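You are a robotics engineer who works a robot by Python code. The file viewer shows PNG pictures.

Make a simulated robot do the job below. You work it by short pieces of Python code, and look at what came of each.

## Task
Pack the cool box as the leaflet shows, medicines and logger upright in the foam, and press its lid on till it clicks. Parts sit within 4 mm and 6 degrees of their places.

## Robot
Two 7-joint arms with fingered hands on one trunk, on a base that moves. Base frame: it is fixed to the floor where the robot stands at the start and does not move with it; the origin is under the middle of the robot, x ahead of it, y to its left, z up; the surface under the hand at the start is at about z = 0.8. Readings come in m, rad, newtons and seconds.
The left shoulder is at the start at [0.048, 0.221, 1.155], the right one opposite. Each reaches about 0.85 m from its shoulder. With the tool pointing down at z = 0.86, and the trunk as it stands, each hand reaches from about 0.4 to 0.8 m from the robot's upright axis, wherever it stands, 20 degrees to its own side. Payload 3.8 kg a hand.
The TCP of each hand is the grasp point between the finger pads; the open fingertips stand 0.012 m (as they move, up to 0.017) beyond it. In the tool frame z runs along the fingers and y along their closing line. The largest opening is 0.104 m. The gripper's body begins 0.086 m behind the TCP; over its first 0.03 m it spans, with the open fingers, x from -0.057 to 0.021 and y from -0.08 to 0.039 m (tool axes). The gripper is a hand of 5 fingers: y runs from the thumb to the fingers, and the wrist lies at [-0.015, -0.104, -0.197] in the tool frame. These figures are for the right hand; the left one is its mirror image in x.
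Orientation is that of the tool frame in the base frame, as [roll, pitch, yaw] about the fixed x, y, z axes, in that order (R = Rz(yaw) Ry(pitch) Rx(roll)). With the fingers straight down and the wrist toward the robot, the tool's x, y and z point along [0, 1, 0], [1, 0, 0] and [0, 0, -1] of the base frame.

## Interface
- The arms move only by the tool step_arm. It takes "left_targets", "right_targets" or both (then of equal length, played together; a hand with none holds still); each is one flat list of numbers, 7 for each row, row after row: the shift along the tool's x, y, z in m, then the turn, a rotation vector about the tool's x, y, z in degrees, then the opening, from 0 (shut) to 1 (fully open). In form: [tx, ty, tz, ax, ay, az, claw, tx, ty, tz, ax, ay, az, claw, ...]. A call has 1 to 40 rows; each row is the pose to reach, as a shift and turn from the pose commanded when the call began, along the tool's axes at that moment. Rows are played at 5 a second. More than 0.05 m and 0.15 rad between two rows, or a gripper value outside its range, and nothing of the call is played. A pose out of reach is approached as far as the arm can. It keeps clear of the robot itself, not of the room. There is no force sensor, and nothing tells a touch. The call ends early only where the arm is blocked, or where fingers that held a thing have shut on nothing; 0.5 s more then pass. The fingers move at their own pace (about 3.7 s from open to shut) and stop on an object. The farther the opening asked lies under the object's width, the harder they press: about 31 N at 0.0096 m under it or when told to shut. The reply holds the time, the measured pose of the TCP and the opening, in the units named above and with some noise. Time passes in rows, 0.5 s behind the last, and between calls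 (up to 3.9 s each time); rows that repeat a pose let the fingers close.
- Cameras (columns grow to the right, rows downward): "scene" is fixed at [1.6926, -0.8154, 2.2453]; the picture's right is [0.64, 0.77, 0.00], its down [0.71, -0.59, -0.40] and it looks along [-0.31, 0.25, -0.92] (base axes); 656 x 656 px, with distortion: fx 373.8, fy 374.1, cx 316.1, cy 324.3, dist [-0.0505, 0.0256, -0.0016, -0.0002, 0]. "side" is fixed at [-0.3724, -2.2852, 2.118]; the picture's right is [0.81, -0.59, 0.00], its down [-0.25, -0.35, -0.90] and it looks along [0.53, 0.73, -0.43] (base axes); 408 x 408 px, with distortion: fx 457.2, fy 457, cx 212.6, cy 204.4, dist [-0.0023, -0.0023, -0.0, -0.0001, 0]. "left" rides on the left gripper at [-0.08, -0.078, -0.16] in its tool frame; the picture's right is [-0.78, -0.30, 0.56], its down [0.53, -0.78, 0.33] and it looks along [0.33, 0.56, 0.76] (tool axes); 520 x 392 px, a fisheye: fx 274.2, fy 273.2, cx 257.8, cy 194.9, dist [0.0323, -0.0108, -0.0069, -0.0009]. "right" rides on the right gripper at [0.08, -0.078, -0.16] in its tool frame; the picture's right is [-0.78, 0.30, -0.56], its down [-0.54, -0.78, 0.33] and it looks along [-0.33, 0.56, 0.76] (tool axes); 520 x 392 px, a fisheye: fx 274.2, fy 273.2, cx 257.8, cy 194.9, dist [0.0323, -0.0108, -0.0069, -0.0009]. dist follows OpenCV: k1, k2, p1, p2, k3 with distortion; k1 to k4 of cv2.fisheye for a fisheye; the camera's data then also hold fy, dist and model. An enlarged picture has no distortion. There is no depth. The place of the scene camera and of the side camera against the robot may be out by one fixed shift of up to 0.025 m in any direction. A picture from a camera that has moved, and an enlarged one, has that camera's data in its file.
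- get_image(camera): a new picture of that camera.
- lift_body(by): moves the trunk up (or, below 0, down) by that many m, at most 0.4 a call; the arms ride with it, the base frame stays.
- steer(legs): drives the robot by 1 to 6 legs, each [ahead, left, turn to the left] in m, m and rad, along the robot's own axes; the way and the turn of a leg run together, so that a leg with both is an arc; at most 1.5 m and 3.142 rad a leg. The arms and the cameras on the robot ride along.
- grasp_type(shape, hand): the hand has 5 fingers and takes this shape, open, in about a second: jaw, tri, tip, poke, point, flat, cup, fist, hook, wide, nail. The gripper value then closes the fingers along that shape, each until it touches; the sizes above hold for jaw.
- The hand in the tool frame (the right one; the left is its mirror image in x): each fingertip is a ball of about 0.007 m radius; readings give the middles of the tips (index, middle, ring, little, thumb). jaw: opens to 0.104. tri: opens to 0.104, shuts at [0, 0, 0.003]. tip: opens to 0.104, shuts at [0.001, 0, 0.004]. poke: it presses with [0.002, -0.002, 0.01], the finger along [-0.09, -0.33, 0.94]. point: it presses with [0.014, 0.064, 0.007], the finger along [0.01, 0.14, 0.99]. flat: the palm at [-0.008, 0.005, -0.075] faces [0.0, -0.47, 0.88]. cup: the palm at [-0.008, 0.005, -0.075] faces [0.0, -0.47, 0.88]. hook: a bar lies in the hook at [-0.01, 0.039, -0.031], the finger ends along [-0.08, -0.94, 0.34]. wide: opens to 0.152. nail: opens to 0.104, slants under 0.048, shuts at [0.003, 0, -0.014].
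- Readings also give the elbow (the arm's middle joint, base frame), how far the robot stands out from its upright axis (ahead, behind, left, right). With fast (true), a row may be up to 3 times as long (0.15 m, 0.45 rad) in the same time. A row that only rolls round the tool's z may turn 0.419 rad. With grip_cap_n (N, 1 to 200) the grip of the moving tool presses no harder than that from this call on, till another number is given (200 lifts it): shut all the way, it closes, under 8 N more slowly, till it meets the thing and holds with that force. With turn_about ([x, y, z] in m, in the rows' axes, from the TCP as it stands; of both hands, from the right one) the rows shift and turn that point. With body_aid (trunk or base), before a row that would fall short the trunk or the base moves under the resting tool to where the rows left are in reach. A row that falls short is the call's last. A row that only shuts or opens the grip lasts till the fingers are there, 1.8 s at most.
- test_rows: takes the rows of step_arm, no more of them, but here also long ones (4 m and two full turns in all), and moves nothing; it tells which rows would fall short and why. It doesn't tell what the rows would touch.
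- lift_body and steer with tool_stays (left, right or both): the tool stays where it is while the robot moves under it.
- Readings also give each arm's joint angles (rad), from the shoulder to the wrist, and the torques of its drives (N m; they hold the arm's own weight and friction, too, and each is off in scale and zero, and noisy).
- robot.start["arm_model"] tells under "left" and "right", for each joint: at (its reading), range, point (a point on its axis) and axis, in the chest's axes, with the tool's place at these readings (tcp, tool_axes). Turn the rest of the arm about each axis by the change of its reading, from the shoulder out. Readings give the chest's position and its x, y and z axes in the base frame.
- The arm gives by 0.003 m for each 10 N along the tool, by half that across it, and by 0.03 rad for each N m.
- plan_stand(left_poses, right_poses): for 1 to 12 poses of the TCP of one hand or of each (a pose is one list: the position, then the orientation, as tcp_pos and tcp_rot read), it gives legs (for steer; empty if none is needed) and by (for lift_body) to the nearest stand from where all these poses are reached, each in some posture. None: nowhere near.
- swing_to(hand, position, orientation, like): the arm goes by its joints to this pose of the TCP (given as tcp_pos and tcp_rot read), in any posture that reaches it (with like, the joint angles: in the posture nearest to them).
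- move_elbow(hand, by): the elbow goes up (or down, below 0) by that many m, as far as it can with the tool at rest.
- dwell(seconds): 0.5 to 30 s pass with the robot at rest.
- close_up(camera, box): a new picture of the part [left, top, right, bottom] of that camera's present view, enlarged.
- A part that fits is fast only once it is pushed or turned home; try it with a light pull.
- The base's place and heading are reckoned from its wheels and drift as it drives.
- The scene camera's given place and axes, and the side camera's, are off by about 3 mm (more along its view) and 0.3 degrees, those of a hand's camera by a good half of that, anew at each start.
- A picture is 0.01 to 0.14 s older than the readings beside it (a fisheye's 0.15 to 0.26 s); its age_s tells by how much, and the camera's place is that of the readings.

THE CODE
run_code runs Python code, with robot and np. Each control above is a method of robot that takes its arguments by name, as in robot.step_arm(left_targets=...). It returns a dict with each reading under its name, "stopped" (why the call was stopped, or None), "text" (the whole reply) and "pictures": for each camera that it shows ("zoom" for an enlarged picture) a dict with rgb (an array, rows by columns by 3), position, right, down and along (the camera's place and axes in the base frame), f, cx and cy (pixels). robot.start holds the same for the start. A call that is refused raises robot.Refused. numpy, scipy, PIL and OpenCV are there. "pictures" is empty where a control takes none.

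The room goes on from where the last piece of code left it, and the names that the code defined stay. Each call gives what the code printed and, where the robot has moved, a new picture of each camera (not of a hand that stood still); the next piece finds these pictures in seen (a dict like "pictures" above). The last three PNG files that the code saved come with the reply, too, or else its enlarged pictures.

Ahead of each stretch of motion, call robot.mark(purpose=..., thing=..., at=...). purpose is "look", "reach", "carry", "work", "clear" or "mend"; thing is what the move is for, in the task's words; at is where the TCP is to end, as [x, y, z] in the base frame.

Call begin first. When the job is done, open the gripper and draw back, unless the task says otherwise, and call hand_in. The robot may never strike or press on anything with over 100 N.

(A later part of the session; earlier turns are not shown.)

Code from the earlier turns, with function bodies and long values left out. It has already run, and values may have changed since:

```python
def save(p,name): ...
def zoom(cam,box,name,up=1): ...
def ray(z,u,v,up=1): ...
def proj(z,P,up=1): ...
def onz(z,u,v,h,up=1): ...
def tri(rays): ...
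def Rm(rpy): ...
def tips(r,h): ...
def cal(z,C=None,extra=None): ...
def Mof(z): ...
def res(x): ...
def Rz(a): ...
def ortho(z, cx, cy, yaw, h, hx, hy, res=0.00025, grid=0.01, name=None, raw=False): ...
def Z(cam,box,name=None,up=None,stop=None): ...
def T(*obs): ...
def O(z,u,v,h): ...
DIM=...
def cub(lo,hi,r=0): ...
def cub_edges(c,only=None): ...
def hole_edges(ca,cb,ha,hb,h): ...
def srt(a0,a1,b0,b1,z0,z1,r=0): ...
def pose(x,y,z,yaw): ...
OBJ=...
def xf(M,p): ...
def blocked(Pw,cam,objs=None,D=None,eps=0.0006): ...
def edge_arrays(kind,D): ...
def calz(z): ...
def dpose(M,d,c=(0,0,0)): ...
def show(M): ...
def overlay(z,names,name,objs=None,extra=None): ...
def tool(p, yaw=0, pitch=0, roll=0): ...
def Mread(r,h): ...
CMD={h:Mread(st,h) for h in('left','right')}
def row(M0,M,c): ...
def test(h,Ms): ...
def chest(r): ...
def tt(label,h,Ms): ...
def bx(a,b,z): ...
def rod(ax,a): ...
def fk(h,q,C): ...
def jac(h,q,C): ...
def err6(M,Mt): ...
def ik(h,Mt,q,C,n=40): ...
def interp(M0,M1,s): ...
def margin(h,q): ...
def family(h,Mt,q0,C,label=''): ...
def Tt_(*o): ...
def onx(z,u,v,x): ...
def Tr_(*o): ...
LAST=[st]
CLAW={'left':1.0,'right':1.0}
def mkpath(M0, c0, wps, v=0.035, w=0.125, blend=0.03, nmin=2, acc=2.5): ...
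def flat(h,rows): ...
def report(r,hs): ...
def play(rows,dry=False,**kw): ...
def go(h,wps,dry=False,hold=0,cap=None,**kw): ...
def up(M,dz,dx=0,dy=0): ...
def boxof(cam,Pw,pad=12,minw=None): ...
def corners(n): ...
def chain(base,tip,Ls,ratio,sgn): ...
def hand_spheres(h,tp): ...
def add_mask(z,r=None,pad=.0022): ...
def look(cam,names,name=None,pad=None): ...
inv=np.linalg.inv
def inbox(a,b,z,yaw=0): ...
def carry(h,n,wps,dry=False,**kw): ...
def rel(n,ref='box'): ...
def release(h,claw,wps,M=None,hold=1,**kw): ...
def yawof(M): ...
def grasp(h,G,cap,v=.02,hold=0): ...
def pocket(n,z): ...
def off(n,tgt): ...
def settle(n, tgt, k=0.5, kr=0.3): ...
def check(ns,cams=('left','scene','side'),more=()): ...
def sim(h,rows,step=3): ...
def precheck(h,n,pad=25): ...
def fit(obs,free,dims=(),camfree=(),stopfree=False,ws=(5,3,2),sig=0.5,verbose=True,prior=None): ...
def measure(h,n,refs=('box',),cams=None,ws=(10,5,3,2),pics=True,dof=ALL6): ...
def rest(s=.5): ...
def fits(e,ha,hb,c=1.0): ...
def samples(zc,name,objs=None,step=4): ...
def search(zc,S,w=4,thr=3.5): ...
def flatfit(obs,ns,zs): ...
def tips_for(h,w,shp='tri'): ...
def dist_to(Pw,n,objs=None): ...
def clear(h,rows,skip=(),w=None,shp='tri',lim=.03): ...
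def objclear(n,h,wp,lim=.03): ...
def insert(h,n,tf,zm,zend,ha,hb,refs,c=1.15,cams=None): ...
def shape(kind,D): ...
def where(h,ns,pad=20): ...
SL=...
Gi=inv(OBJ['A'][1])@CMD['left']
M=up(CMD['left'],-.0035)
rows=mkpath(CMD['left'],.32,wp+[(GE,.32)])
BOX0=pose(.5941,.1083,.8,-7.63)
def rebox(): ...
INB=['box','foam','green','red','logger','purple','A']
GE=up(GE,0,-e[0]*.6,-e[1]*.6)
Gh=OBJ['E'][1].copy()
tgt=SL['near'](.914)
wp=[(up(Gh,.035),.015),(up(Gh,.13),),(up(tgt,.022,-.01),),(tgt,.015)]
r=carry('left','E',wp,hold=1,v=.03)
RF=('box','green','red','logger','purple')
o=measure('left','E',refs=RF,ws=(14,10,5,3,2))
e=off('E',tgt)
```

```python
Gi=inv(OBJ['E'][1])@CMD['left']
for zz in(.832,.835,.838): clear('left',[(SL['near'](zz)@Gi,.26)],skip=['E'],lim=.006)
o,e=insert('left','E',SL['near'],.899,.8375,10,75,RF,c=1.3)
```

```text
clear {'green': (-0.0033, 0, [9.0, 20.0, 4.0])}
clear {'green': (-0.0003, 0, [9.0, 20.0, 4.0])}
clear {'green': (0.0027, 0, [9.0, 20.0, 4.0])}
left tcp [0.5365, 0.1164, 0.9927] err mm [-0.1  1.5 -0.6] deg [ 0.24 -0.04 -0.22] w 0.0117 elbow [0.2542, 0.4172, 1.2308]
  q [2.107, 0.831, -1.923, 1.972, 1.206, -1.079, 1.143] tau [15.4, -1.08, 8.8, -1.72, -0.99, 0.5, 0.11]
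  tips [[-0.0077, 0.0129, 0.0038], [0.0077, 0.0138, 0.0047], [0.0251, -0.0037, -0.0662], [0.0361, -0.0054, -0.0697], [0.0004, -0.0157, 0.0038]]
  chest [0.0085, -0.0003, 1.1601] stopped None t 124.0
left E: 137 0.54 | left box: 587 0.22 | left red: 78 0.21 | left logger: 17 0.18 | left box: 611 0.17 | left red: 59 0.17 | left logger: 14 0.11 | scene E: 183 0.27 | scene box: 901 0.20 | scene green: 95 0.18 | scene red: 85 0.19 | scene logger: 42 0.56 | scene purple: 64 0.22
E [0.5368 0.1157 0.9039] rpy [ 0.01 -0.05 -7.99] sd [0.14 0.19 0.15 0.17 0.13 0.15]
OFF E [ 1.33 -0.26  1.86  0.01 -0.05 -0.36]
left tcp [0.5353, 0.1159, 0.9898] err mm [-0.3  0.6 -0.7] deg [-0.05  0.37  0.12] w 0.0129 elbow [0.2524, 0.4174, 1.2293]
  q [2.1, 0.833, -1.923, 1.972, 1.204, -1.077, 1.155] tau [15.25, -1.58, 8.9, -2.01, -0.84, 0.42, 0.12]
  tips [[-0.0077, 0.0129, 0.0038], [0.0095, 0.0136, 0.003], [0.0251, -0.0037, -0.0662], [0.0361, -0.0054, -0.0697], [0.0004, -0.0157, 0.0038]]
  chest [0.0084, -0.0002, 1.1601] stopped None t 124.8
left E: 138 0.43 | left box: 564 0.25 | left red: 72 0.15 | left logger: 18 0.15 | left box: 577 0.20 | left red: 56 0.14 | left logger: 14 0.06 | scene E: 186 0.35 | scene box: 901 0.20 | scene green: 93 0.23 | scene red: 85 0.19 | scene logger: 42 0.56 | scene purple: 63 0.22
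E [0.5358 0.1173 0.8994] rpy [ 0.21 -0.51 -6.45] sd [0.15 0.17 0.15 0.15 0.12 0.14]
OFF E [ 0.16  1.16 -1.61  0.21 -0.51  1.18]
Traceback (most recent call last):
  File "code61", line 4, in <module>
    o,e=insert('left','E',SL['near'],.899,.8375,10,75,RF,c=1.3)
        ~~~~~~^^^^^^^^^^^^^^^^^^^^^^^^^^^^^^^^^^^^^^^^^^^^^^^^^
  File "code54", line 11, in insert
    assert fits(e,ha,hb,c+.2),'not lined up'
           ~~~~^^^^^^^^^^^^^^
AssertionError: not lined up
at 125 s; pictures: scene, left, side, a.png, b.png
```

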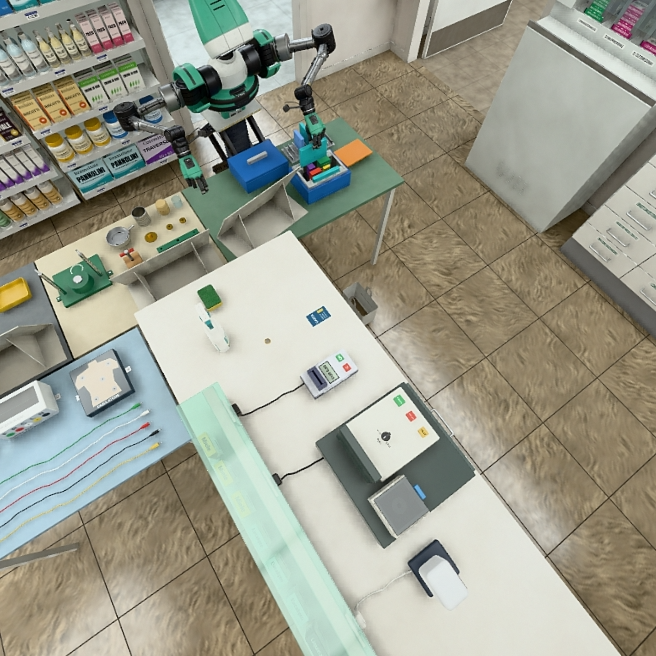

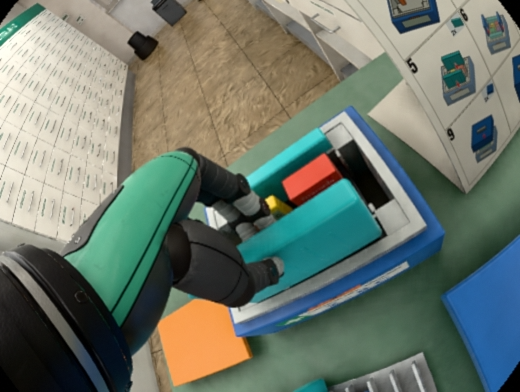

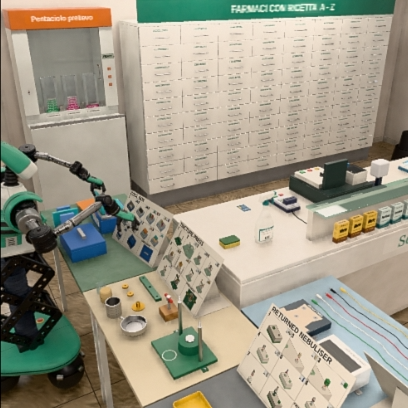

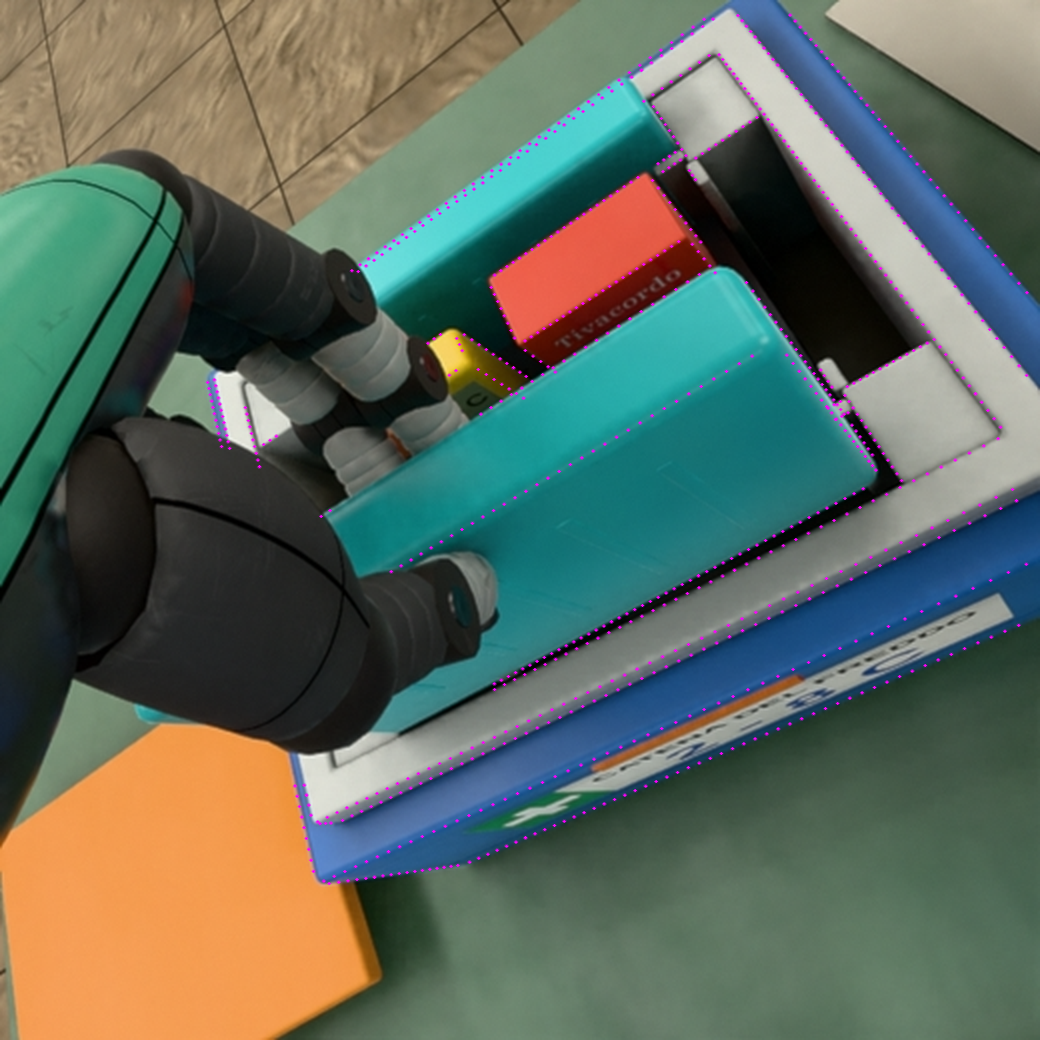

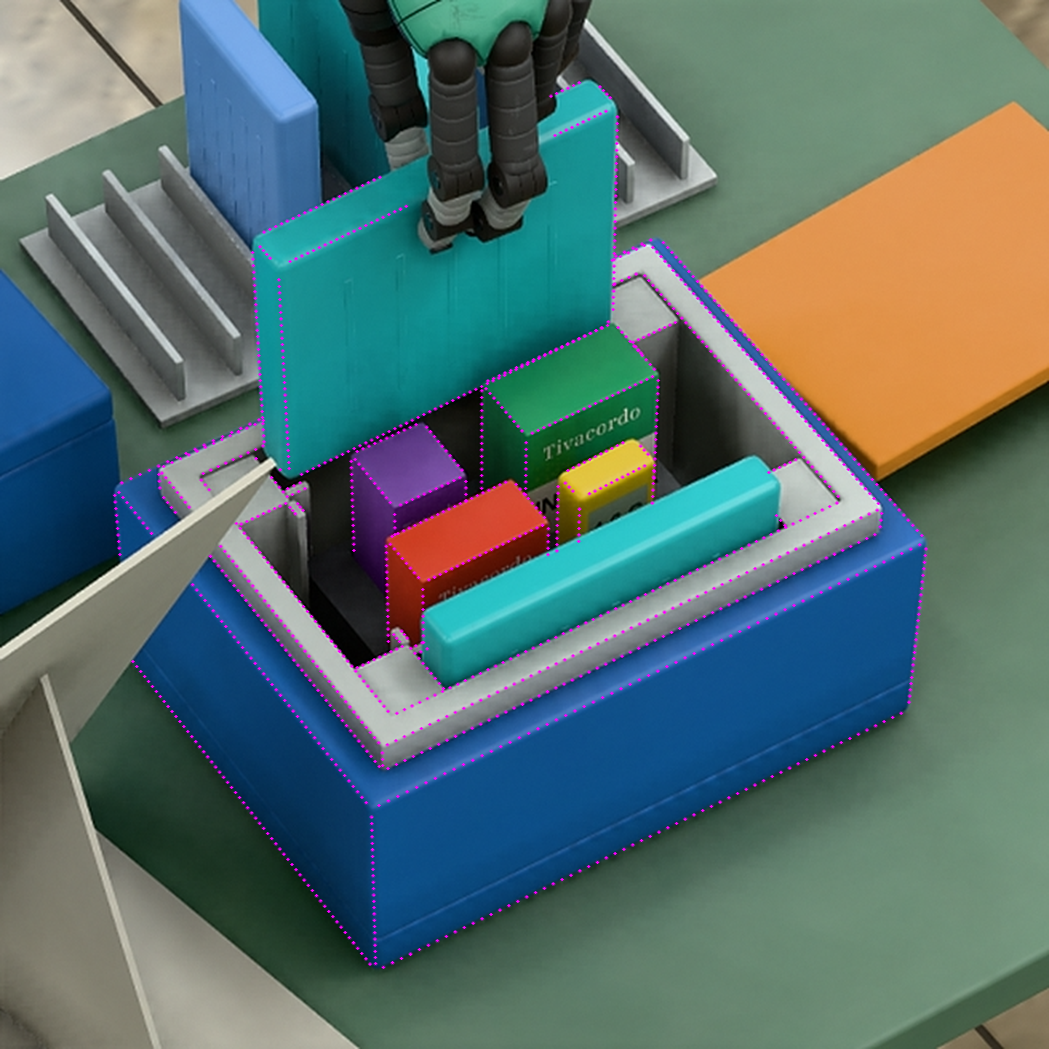

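```python
def nudge_in(h,n,tf,z,zm,zend,ha,hb,refs,c=1.5):
    settle(n,tf(z),.7,0);M=inv(tf(z))@OBJ[n][1];OBJ[n][1]=OBJ[n][1]@pose(0,0,0,YAW*.7)
    r=carry(h,n,[(tf(z),.003)],acc=1.0)
    o=measure(h,n,refs=refs);e=off(n,tf(z))
    assert fits(e,ha,hb,c),'not lined up'
    settle(n,tf(z),.5,0.3)
    r=carry(h,n,[(tf(z-.002),.002),(tf(zm-.009),.005)],acc=1.2)
    o=measure(h,n,refs=refs);e=off(n,tf(zm-.009))
    assert e[2]<2.2 and np.abs(e[3:5]).max()<2,'caught'
    settle(n,tf(zm-.009),.4,.3);OBJ[n][1][2,3]=zm-.009
    r=carry(h,n,[(tf(zend),.014)],acc=1.5)
    o=measure(h,n,refs=refs);e=off(n,tf(zend));return o,e
YAW=1.18
o,e=nudge_in('left','E',SL['near'],.8998,.899,.8375,10,75,RF)
```

```text
left tcp [0.536, 0.1149, 0.9914] err mm [0.6 0.4 0.5] deg [0.15 0.12 0.27] w 0.0129 elbow [0.2524, 0.4174, 1.2293]
  q [2.101, 0.833, -1.922, 1.97, 1.208, -1.073, 1.14] tau [15.11, -1.05, 8.72, -1.87, -0.83, 0.52, 0.02]
  tips [[-0.0077, 0.0129, 0.0038], [0.0095, 0.0136, 0.003], [0.0251, -0.0037, -0.0662], [0.0361, -0.0054, -0.0697], [0.0004, -0.0157, 0.0038]]
  chest [0.0084, -0.0003, 1.1601] stopped None t 125.5
left E: 132 0.15 | left box: 568 0.20 | left red: 72 0.18 | left logger: 20 0.08 | left box: 574 0.21 | left red: 56 0.22 | left logger: 14 0.06 | scene E: 182 0.21 | scene box: 901 0.20 | scene green: 93 0.21 | scene red: 85 0.20 | scene logger: 40 0.53 | scene purple: 64 0.22
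E [0.5354 0.1164 0.8998] rpy [-0.03 -0.52 -6.79] sd [0.12 0.16 0.13 0.14 0.1  0.12]
OFF E [-0.21  0.25  0.01 -0.03 -0.52  0.84]
left tcp [0.5367, 0.1154, 0.9808] err mm [ 1.   1.1 -0.3] deg [ 0.21  0.18 -0.06] w 0.0126 elbow [0.2528, 0.4175, 1.2297]
  q [2.1, 0.829, -1.951, 1.972, 1.192, -1.045, 1.148] tau [15.48, -1.27, 8.61, -1.44, -1.0, 0.5, 0.12]
  tips [[-0.0089, 0.0136, 0.004], [0.0095, 0.0136, 0.003], [0.0251, -0.0037, -0.0662], [0.0361, -0.0054, -0.0697], [0.0004, -0.0157, 0.0038]]
  chest [0.0085, -0.0004, 1.1602] stopped None t 126.6
left E: 128 0.27 | left box: 562 0.19 | left green: 3 0.05 | left red: 79 0.16 | left logger: 16 0.10 | left box: 598 0.16 | left green: 2 0.23 | left red: 58 0.11 | left logger: 14 0.31 | scene E: 146 0.65 | scene box: 901 0.28 | scene green: 94 0.20 | scene red: 84 0.20 | scene logger: 43 0.50 | scene purple: 64 0.21
E [0.5355 0.1165 0.8908] rpy [ 0.18  0.07 -7.6 ] sd [0.14 0.13 0.18 0.14 0.13 0.15]
OFF E [-0.1   0.38  0.78  0.18  0.07  0.03]
left tcp [0.5353, 0.1142, 0.9288] err mm [-0.4 -0.   0.2] deg [0.25 0.08 0.07] w 0.0126 elbow [0.2614, 0.4156, 1.2102]
  q [2.002, 0.815, -2.0, 1.97, 1.049, -0.983, 1.234] tau [16.13, -1.28, 8.43, -0.61, -0.77, 0.37, 0.03]
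  tips [[-0.0089, 0.0136, 0.004], [0.0095, 0.0136, 0.003], [0.0251, -0.0037, -0.0662], [0.0361, -0.0054, -0.0697], [0.0004, -0.0157, 0.0038]]
  chest [0.008, -0.0003, 1.161] stopped None t 128.1
left E: 59 0.58 | left box: 403 0.27 | left green: 8 0.26 | left red: 108 0.26 | left logger: 4 0.23 | left purple: 75 0.14 | left box: 489 0.13 | left green: 6 0.32 | left red: 72 0.23 | left logger: 4 0.11 | left purple: 51 0.17 | scene E: 88 0.52 | scene box: 899 0.17 | scene green: 87 0.14 | scene red: 84 0.15 | scene logger: 43 0.53 | scene purple: 63 0.23
E [0.5345 0.1157 0.8371] rpy [ 0.03 -0.04 -7.7 ] sd [1.46 0.34 0.18 0.24 0.96 0.16]
OFF E [-0.97 -0.57 -0.35  0.03 -0.04 -0.07]
at 128 s; pictures: scene, left, side, a.png, b.png
```

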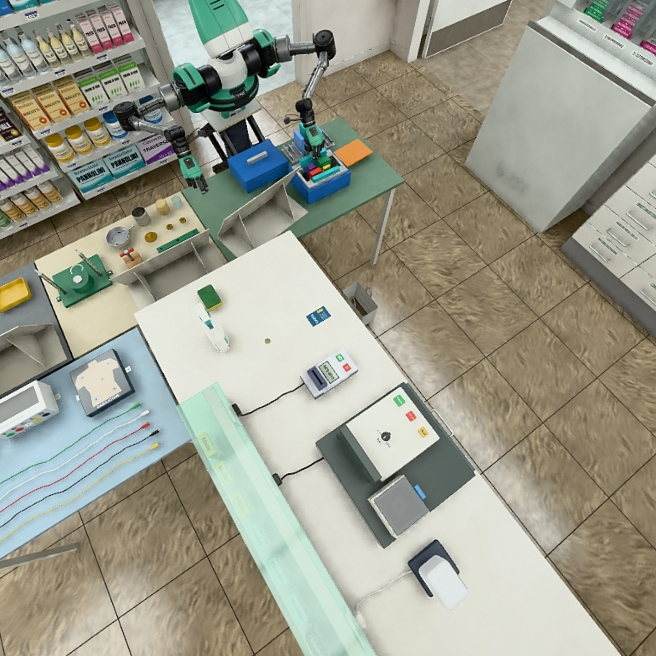

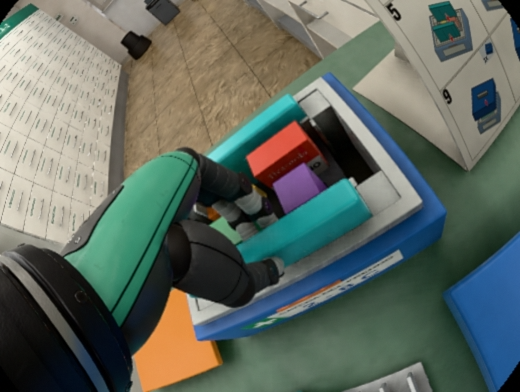

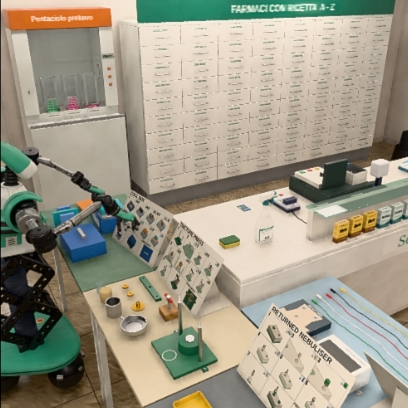

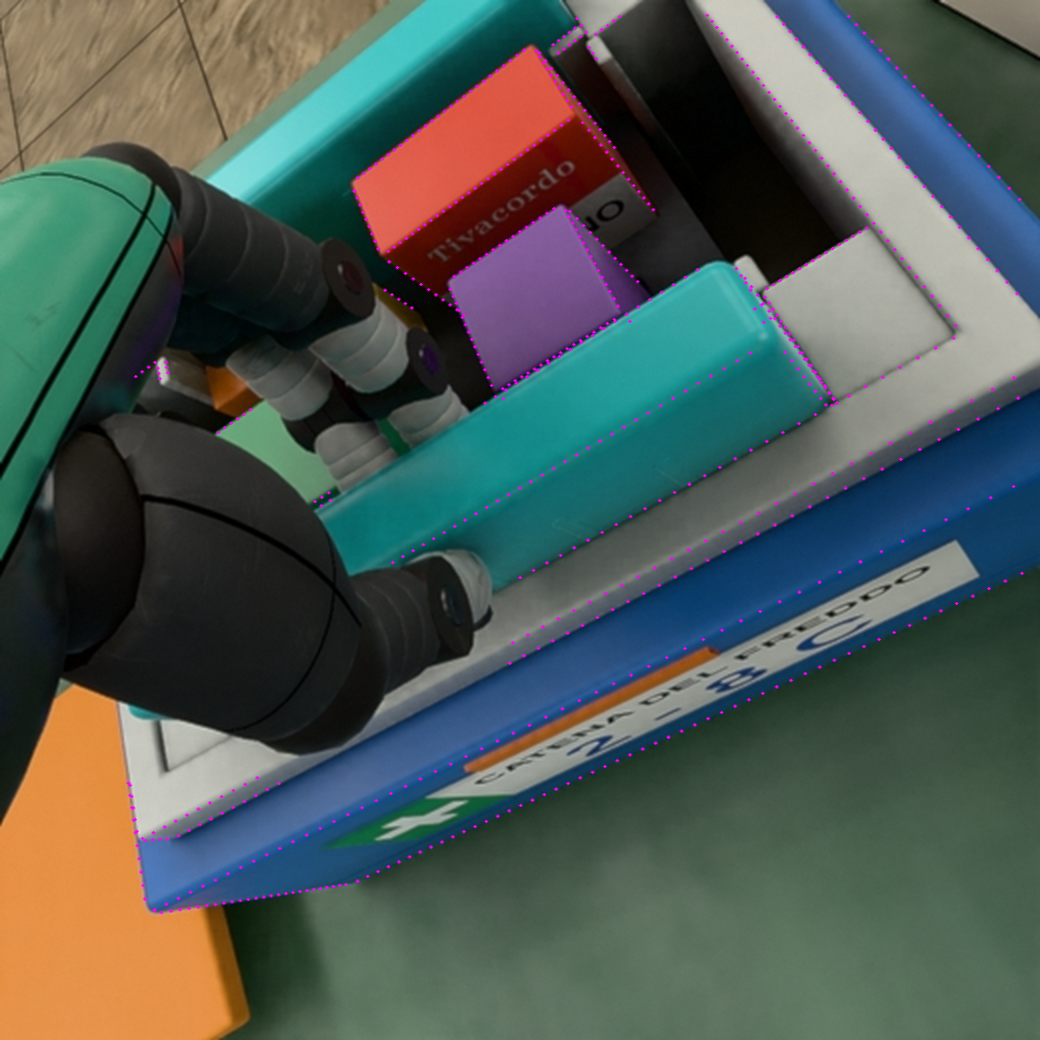

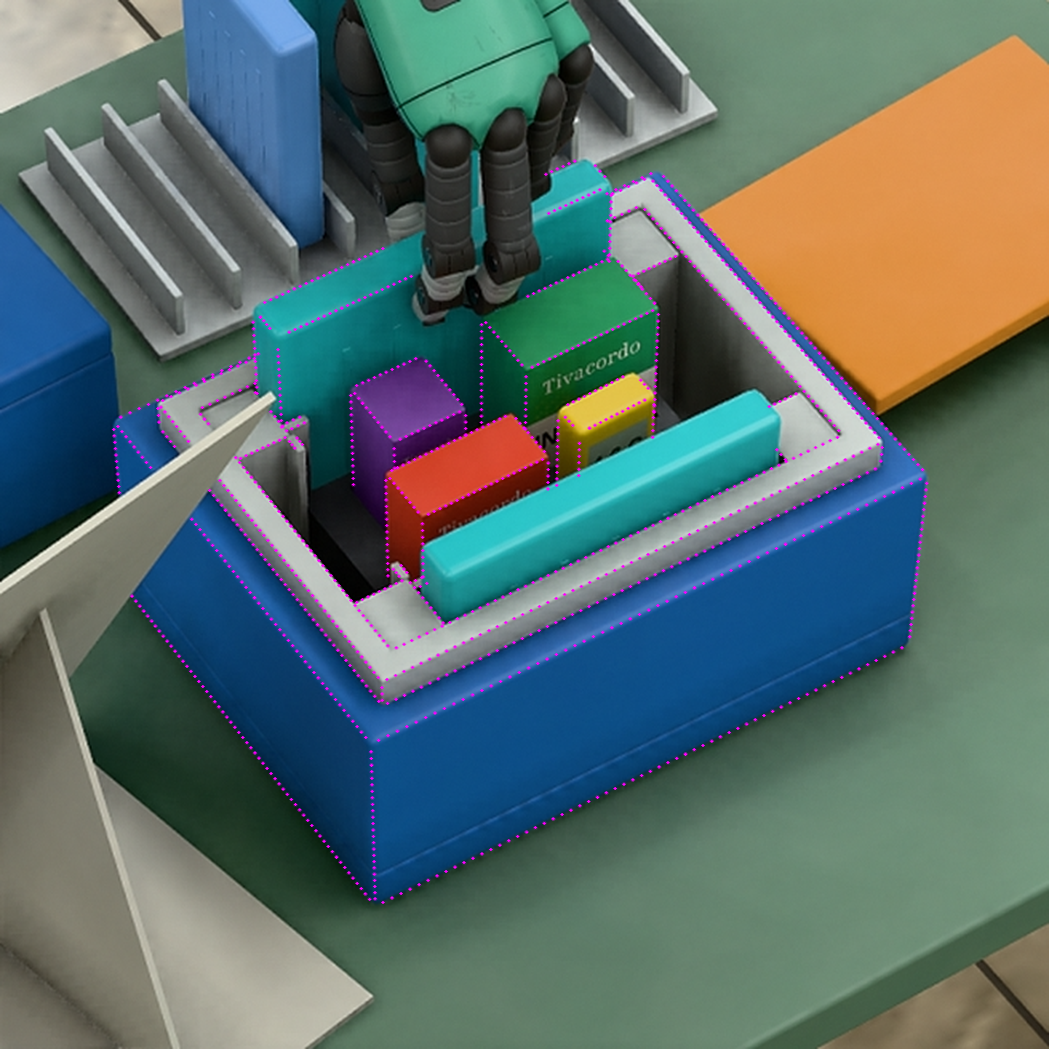

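```python
import inspect
print(CMD['left'].round(4), CLAW)
print({k:(v[0],v[1][:3,3].round(4),round(yawof(v[1]),1)) for k,v in OBJ.items()})
print(DIM)
```

```text
[[ 0.1405  0.9901  0.0077  0.5357]
 [ 0.99   -0.1404 -0.0144  0.1142]
 [-0.0131  0.0096 -0.9999  0.9286]
 [ 0.      0.      0.      1.    ]] {'left': 0.0, 'right': 0.46999999999999986}
{'box': ('box', array([0.5941, 0.1083, 0.8   ]), np.float64(-7.6)), 'foam': ('foam', array([0.5932, 0.1088, 0.82  ]), np.float64(-7.1)), 'green': ('green', array([0.5768, 0.1476, 0.824 ]), np.float64(-7.5)), 'red': ('red', array([0.6109, 0.0687, 0.824 ]), np.float64(-7.1)), 'purple': ('purple', array([0.5681, 0.0753, 0.824 ]), np.float64(-8.1)), 'logger': ('logger', array([0.6184, 0.1304, 0.824 ]), np.float64(-5.8)), 'A': ('long', array([0.6515, 0.1003, 0.82  ]), np.float64(-7.5)), 'B': ('short', array([0.3495, 0.1718, 0.8053]), np.float64(-98.6)), 'C': ('long', array([0.3576, 0.2252, 0.8051]), np.float64(-98.6)), 'D': ('short', array([0.3656, 0.2785, 0.8052]), np.float64(-98.6)), 'E': ('long', array([0.5345, 0.1157, 0.8371]), np.float64(-7.7)), 'div': ('div', array([0.5621, 0.3636, 0.8208]), np.float64(-2.1)), 'lid': ('lid', array([ 0.3356, -0.0845,  0.8   ]), np.float64(-4.8)), 'leaf': ('leaf', array([ 0.5145, -0.069 ,  0.805 ]), np.float64(-175.4)), 'rack': ('rack', array([0.3576, 0.2252, 0.8   ]), np.float64(-98.6))}
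{'bo_a': np.float64(0.0945818313390034), 'bo_b': np.float64(0.124467039765272), 'bo_h': np.float64(0.08707888791187507), 'co_a': np.float64(0.08122824495571676), 'co_b': np.float64(0.11109734353653596), 'co_h': np.float64(0.0990513383235289), 'in_a': np.float64(0.07013770638801314), 'in_b': np.float64(0.1001756125707827), 'fl': 0.02, 'po_a': np.float64(0.04204655109163011), 'po_b': np.float64(0.07606930966346061), 'po_h': np.float64(0.09734907828282686), 'ra0': np.float64(0.04454287593445955), 'ra1': np.float64(0.04802306719605331), 'rb0': np.float64(0.07455442791513311), 'rb1': np.float64(0.07793583861605516), 'key_h': 0.08, 'f_a': np.float64(0.04336813802456923), 'f_b': np.float64(0.07317753086085564), 'f_h': np.float64(0.044461265846812766), 'g_a': np.float64(0.015908884352568327), 'g_b': np.float64(0.029919984079157507), 'g_h': np.float64(0.0915227166519604), 'r_a': np.float64(0.012938400463664075), 'r_b': np.float64(0.027972085091309374), 'r_h': np.float64(0.09142549541676283), 'p_a': np.float64(0.015995373036144993), 'p_b': np.float64(0.0158923406664593), 'p_h': np.float64(0.08759908565748553), 'y_a': np.float64(0.007979940048503359), 'y_b': np.float64(0.017868830363658498), 'y_h': np.float64(0.0899118248627456), 'k_t': np.float64(0.010059944779145), 'k_l': np.float64(0.07496879512833916), 'k_s': np.float64(0.04101801596093511), 'k_h': np.float64(0.09941207804227414), 'd_a': np.float64(0.06209288554215075), 'd_b': np.float64(0.08795877557917953), 'd_h': np.float64(0.00817238715609166), 'l_a': np.float64(0.09467234151641427), 'l_b': np.float64(0.12465359841071019), 'l_h': np.float64(0.0808698398301172), 'h_a': np.float64(0.009709109826140837), 'h_b': np.float64(0.05464396989752936), 'h_h': np.float64(0.022538069086880816), 'green0': np.float64(-0.021031012456675997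), 'green1': np.float64(0.03605774493103919), 'green2': np.float64(0.01676282475685301), 'green3': np.float64(0.030875407335603497), 'purple0': np.float64(-0.02114619754538037), 'purple1': np.float64(-0.03693457473943301), 'purple2': np.float64(0.016885246667264233), 'purple3': np.float64(0.01683788711836152), 'red0': np.float64(0.021843874923860092), 'red1': np.float64(-0.03694036388789544), 'red2': np.float64(0.013909887412810058), 'red3': np.float64(0.02884991663177543), 'logger0': np.float64(0.022002730943307788), 'logger1': np.float64(0.025034032843703643), 'logger2': np.float64(0.008893647828072506), 'logger3': np.float64(0.01886607933839189), 'k_r': np.float64(0.004123617934206047), 'y_r': np.float64(0.0030166130899369785), 'c_r': np.float64(0.0006207173414855787)}
at 128 s; pictures: none, as the robot has not moved
```

```python
M=CMD['left']
robot.mark(purpose='clear',thing='long cold pack',at=[float(x) for x in up(M,.04)[:3,3]])
r=release('left',.26,[(up(M,.015),.26,.012),(up(M,.04),.32,.02)],M=M,hold=1,acc=1.5)
OBJ['E'][1]=SL['near'](.82)
o=check(['E'],cams=('left','scene'),more=('green','purple'))
flatfit(o,['E'],[.82]); INB.append('E'); rebox(); print(INB)
```

```text
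left tcp [0.5353, 0.1141, 0.9696] err mm [-0.4 -0.1  1. ] deg [ 0.25  0.08 -0.05] w 0.0304 elbow [0.2536, 0.416, 1.2233]
  q [2.079, 0.826, -1.969, 1.974, 1.157, -1.025, 1.169] tau [13.58, -2.05, 7.33, -1.49, -0.76, 0.31, 0.09]
  tips [[-0.0081, 0.0226, 0.004], [0.0089, 0.0232, 0.0043], [0.0252, -0.0065, -0.0554], [0.0358, -0.0081, -0.0621], [-0.0006, -0.024, 0.003]]
  chest [0.0075, -0.0005, 1.1616] stopped None t 131.1
box [0.5938 0.1082 0.8   ] rpy [ 0.   0.  -7.6]
E in box: mm [-62.79  -1.03  20.19] rpy [-0.19  2.54  0.24]
green in box: mm [-22.26  36.72  24.  ] rpy [0.   0.   0.19]
purple in box: mm [-21.27 -36.15  24.  ] rpy [ 0.    0.   -0.72]
E in box: mm [-58.77  -0.81  20.  ] rpy [0.   0.   0.26]
['box', 'foam', 'green', 'red', 'logger', 'purple', 'A', 'E']
at 131 s; pictures: scene, left, side, a.png, b.png
```

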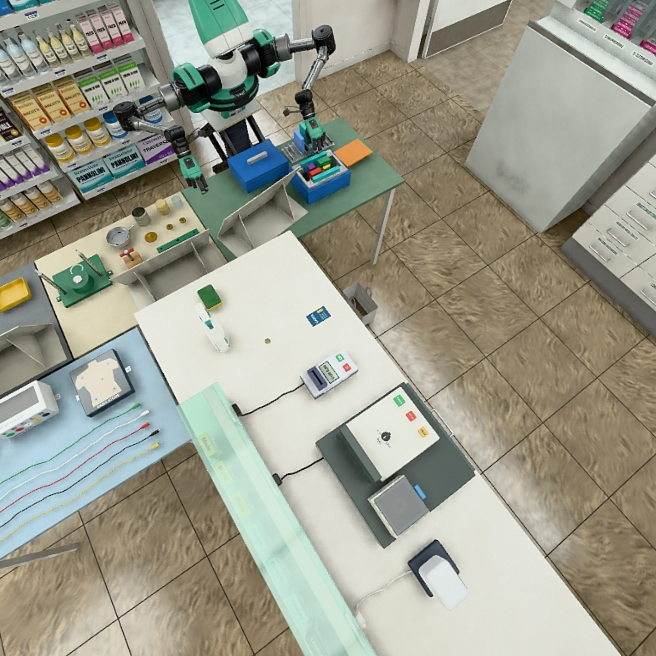

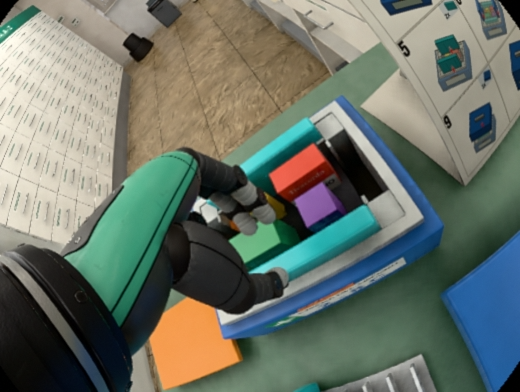

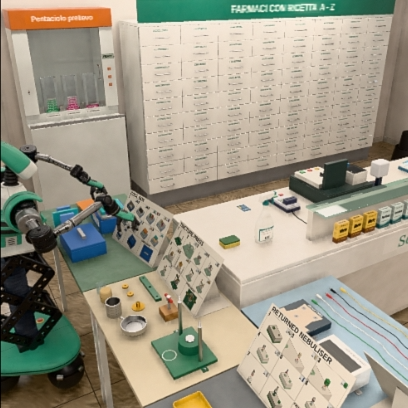

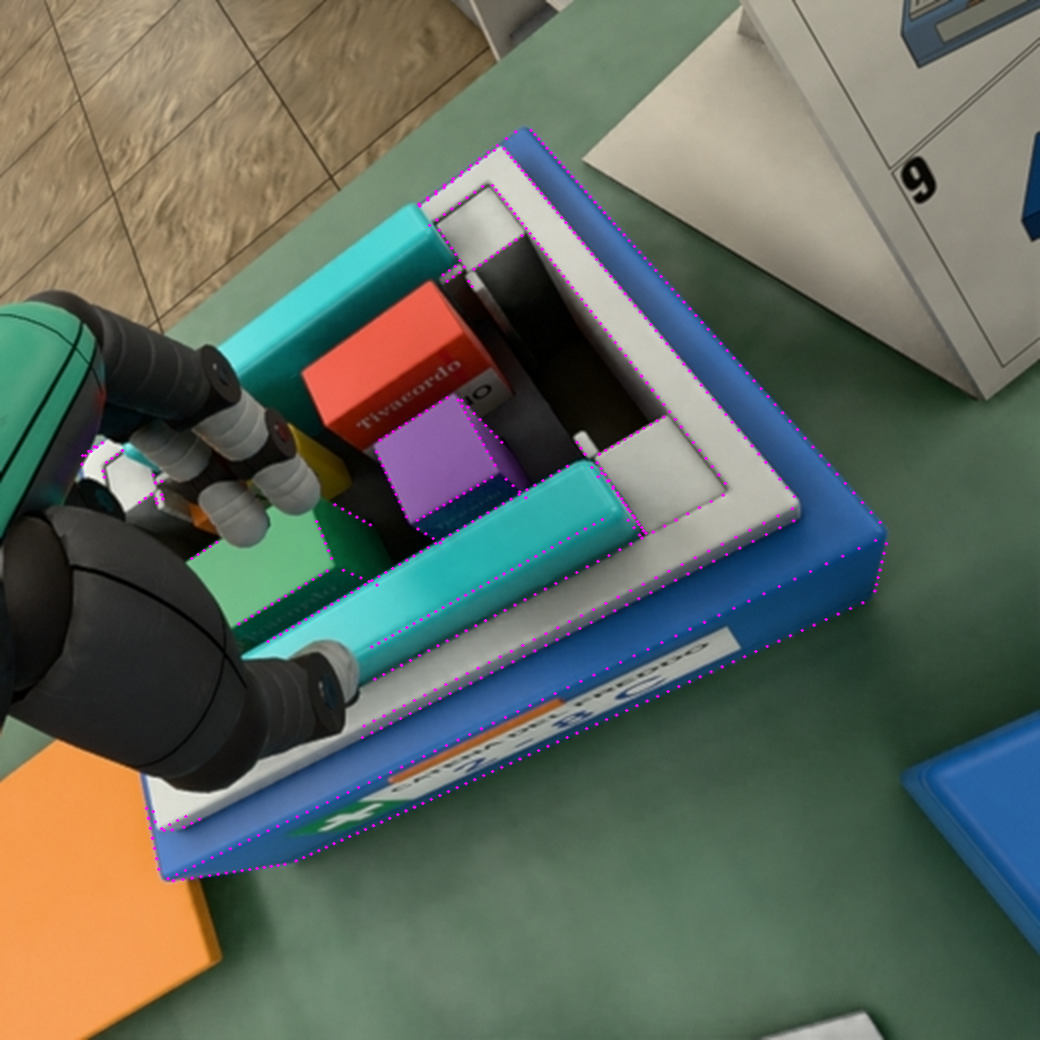

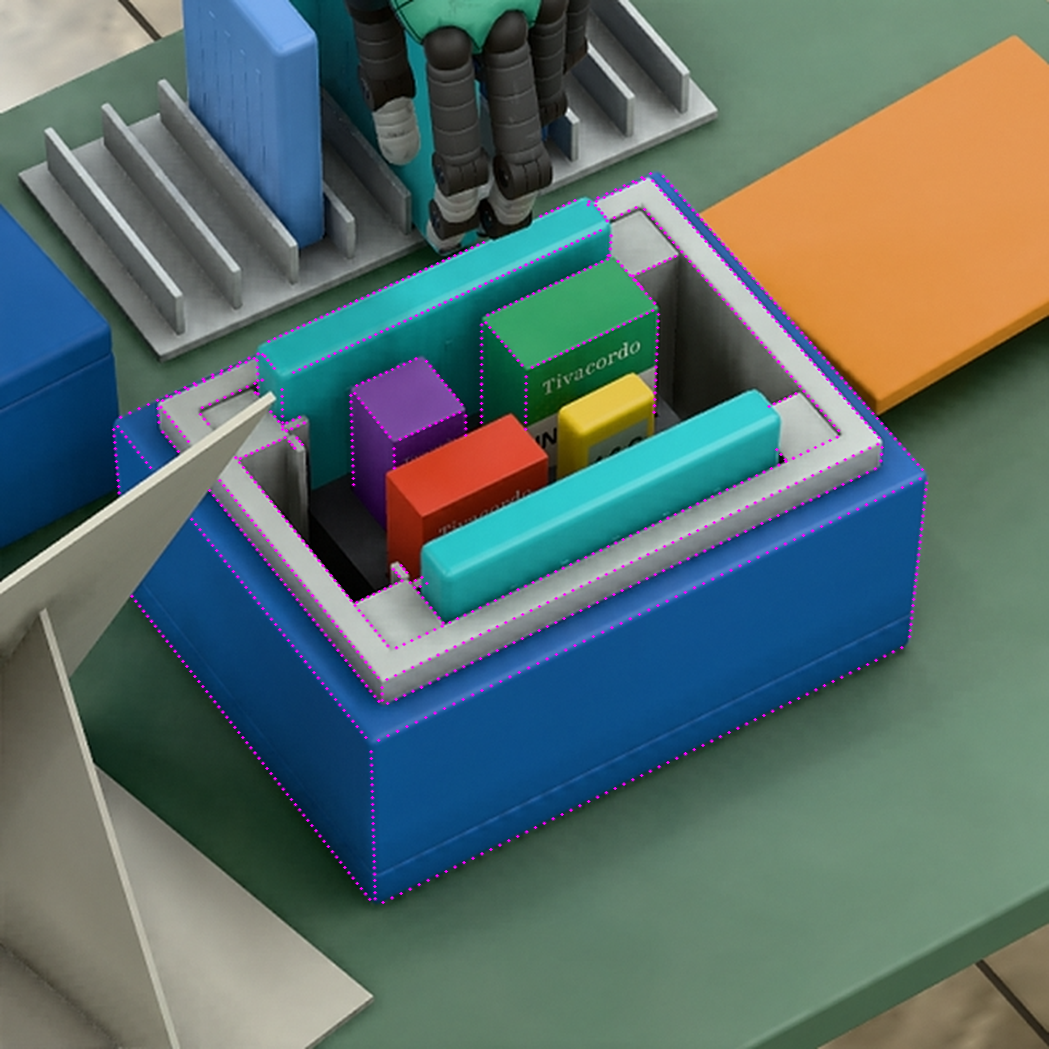

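```python
h='left'
GB=tool(xf(OBJ['B'][1],[.002,0,.0905]),yawof(OBJ['B'][1]))
pre=up(GB,.028)
mid=tool([.44,.15,.975],-55)
wp=[(mid,.32),(up(GB,.05),.32),(pre,.32,.015)]
rows=mkpath(CMD[h],CLAW[h],wp)
clear(h,rows); sim(h,rows,2); go(h,wp,dry=True)
clear(h,[(GB,.32)],skip=('B',))
# at slot
for z in(.825,.829,.833,.837):
    Mt=SL['right'](z)@inv(OBJ['B'][1])@GB
    print(z,Mt[:3,3].round(4)); clear(h,[(Mt,.2)],skip=('B',),w=.018); clear(h,[(Mt,.28)],skip=('B',))
q=LAST[0]['left_joint angles'];C=chest(LAST[0])
f=family(h,GB,q,C,'GB');f=family(h,Mt,q,C,'slot');f=family(h,up(Mt,.09),q,C,'slot up')
clear(h,[(up(Mt,.1),.2),(up(Mt,.05),.2)],skip=('B',),lim=.1)
```

```text
clear {'B': (0.0122, 16, [0.0, -24.0, 3.0]), 'C': (0.019, 16, [0.0, -24.0, 3.0])}
0 True [0.533 0.115 0.969] elbow [0.25 0.42 1.22] wrist [0.43 0.15 1.16] q [ 2.08  0.84 -1.97  1.98  1.16 -1.01  1.14]
2 True [0.511 0.123 0.97 ] elbow [0.23 0.44 1.22] wrist [0.42 0.18 1.17] q [ 2.09  0.94 -1.98  2.05  1.23 -0.92  0.91]
4 True [0.483 0.134 0.972] elbow [0.2  0.46 1.21] wrist [0.4  0.21 1.17] q [ 2.11  1.07 -1.98  2.11  1.39 -0.84  0.54]
6 True [0.454 0.145 0.974] elbow [0.18 0.48 1.2 ] wrist [0.4  0.23 1.17] q [ 2.11  1.17 -1.97  2.15  1.61 -0.82  0.13]
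8 True [0.425 0.153 0.97 ] elbow [0.16 0.49 1.19] wrist [0.39 0.25 1.17] q [ 2.08  1.25 -1.95  2.17  1.81 -0.86 -0.25]
10 True [0.396 0.16  0.961] elbow [0.15 0.49 1.18] wrist [0.39 0.26 1.16] q [ 2.05  1.29 -1.94  2.18  1.97 -0.93 -0.59]
12 True [0.367 0.166 0.951] elbow [0.14 0.5  1.18] wrist [0.38 0.27 1.15] q [ 2.01  1.32 -1.93  2.19  2.08 -1.02 -0.88]
14 True [0.35  0.17  0.935] elbow [0.14 0.5  1.17] wrist [0.38 0.27 1.13] q [ 1.98  1.32 -1.94  2.19  2.11 -1.06 -1.04]
16 True [0.349 0.17  0.924] elbow [0.15 0.5  1.17] wrist [0.38 0.27 1.12] q [ 1.96  1.32 -1.96  2.19  2.1  -1.04 -1.06]
17 rows: every row is in reach
clear {'C': (0.0026, 0, [0.0, -36.0, -16.0])}
0.825 [0.582  0.018  0.9155]
clear {'box': (0.0051, 0, [-8.0, 16.0, 4.0]), 'red': (0.0028, 0, [0.0, -23.0, -6.0]), 'purple': (0.0104, 0, [0.0, -23.0, -6.0]), 'leaf': (0.0275, 0, [10.0, 44.0, -31.0])}
clear {'box': (0.0052, 0, [-8.0, 21.0, 4.0]), 'red': (0.0013, 0, [0.0, -25.0, -2.0]), 'purple': (0.0069, 0, [0.0, -28.0, -6.0]), 'leaf': (0.0241, 0, [10.0, 48.0, -32.0])}
0.829 [0.582  0.018  0.9195]
clear {'box': (0.0091, 0, [-8.0, 16.0, 4.0]), 'red': (0.0042, 0, [0.0, -20.0, -1.0]), 'purple': (0.0128, 0, [0.0, -23.0, -6.0]), 'leaf': (0.0278, 0, [10.0, 44.0, -31.0])}
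clear {'box': (0.0092, 0, [-8.0, 21.0, 4.0]), 'red': (0.0023, 0, [0.0, -22.0, 3.0]), 'purple': (0.0091, 0, [0.0, -25.0, -2.0]), 'leaf': (0.0244, 0, [10.0, 48.0, -32.0])}
0.833 [0.582  0.018  0.9235]
clear {'box': (0.0131, 0, [-8.0, 16.0, 4.0]), 'red': (0.0063, 0, [0.0, -17.0, 3.0]), 'purple': (0.0153, 0, [0.0, -20.0, -1.0]), 'leaf': (0.0282, 0, [10.0, 44.0, -31.0])}
clear {'box': (0.0132, 0, [-8.0, 21.0, 4.0]), 'red': (0.0035, 0, [0.0, -22.0, 3.0]), 'purple': (0.0116, 0, [0.0, -25.0, -2.0]), 'leaf': (0.0249, 0, [10.0, 48.0, -32.0])}
0.837 [0.582  0.018  0.9275]
clear {'box': (0.0171, 0, [-8.0, 16.0, 4.0]), 'red': (0.0081, 0, [0.0, -17.0, 3.0]), 'purple': (0.0178, 0, [0.0, -20.0, -1.0]), 'leaf': (0.0286, 0, [10.0, 44.0, -31.0])}
clear {'box': (0.0172, 0, [-8.0, 21.0, 4.0]), 'red': (0.0057, 0, [0.0, -22.0, 3.0]), 'purple': (0.0137, 0, [0.0, -22.0, 3.0]), 'leaf': (0.0255, 0, [10.0, 48.0, -32.0])}
GB d 0.342 wrist [0.38  0.27  1.093] n 40 
     elbow [0.12 0.36 0.91] q [ 0.31  0.52 -0.05  2.17  1.35 -1.94 -0.96] 
     elbow [0.16 0.49 1.21] q [ 2.35  1.19 -2.49  2.17  2.24 -0.85 -1.2 ]
slot d 0.574 wrist [0.611 0.119 1.124] n 41 
     elbow [0.3  0.13 1.03] q [ 1.13 -0.35  0.25  0.99  0.27 -1.95 -1.45] 
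     elbow [0.33 0.27 1.21] q [ 1.96  0.24 -2.23  0.99  2.82 -1.05 -1.43]
slot up d 0.576 wrist [0.611 0.119 1.215] n 33 
     elbow [0.32 0.18 1.07] q [ 1.28 -0.14 -0.11  0.97  0.76 -1.97 -1.17] 
     elbow [0.32 0.27 1.25] q [ 2.08  0.26 -2.14  0.97  2.77 -1.2  -1.31]
clear {'leaf': (0.0409, 1, [10.0, 43.0, -27.0]), 'box': (0.0671, 1, [-8.0, 17.0, 4.0]), 'green': (0.0913, 1, [0.0, -21.0, -1.0]), 'red': (0.0524, 1, [0.0, -18.0, 3.0]), 'purple': (0.0585, 1, [0.0, -18.0, 3.0]), 'logger': (0.0934, 1, [0.0, -21.0, -1.0]), 'A': (0.0653, 1, [0.0, -18.0, 3.0]), 'E': (0.0653, 1, [0.0, -18.0, 3.0])}
at 131 s; pictures: scene, side
```

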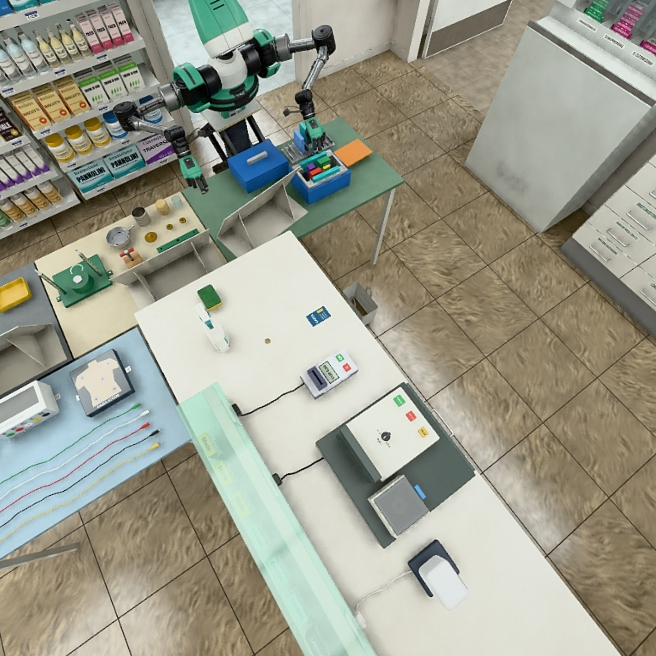

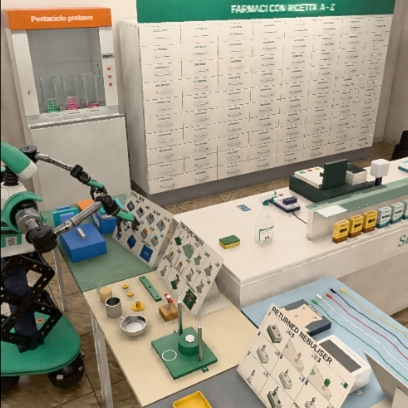

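```python
GB=tool(xf(OBJ['B'][1],[.002,-.006,.0905]),yawof(OBJ['B'][1]))
for z in(.822,.825,.829):
    Mt=SL['right'](z)@inv(OBJ['B'][1])@GB
    print(z,Mt[:3,3].round(4)); clear(h,[(Mt,.26)],skip=('B',))
pre=up(GB,.028)
wp=[(mid,.32),(up(GB,.05),.32),(pre,.32,.015)]
robot.mark(purpose='reach',thing='short cold pack',at=[float(x) for x in GB[:3,3]])
r=go(h,wp,hold=1)
e=where(h,['B','C'])
```

```text
0.822 [0.5761 0.0188 0.9125]
clear {'box': (0.0022, 0, [-8.0, 20.0, 4.0]), 'red': (0.0071, 0, [0.0, -27.0, -6.0]), 'purple': (0.0048, 0, [0.0, -27.0, -6.0]), 'leaf': (0.0265, 0, [10.0, 47.0, -32.0])}
0.825 [0.5761 0.0188 0.9155]
clear {'box': (0.0052, 0, [-8.0, 20.0, 4.0]), 'red': (0.0073, 0, [0.0, -24.0, -2.0]), 'purple': (0.0066, 0, [0.0, -27.0, -6.0]), 'leaf': (0.0269, 0, [10.0, 47.0, -32.0])}
0.829 [0.5761 0.0188 0.9195]
clear {'box': (0.0091, 0, [-8.0, 20.0, 4.0]), 'red': (0.0082, 0, [0.0, -24.0, -2.0]), 'purple': (0.009, 0, [0.0, -24.0, -2.0]), 'leaf': (0.0275, 0, [10.0, 47.0, -32.0])}
left tcp [0.3443, 0.1716, 0.9236] err mm [ 1.   0.8 -0.2] deg [-0.16 -0.03  0.05] w 0.0304 elbow [0.14, 0.5005, 1.167]
  q [1.887, 1.349, -1.881, 2.211, 2.077, -1.054, -1.042] tau [8.84, -1.32, 6.53, 0.56, 0.59, 0.36, 0.09]
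  tips [[-0.0081, 0.0226, 0.004], [0.0089, 0.0232, 0.0043], [0.0252, -0.0065, -0.0554], [0.0358, -0.0081, -0.0621], [-0.0006, -0.024, 0.003]]
  chest [0.0078, -0.0, 1.1618] stopped None t 134.8
left B: 73 0.16 | left C: 154 0.29
seen tcp minus commanded mm [-0.3 -0.2  0.1]
at 135 s; pictures: scene, left, side, a.png
```

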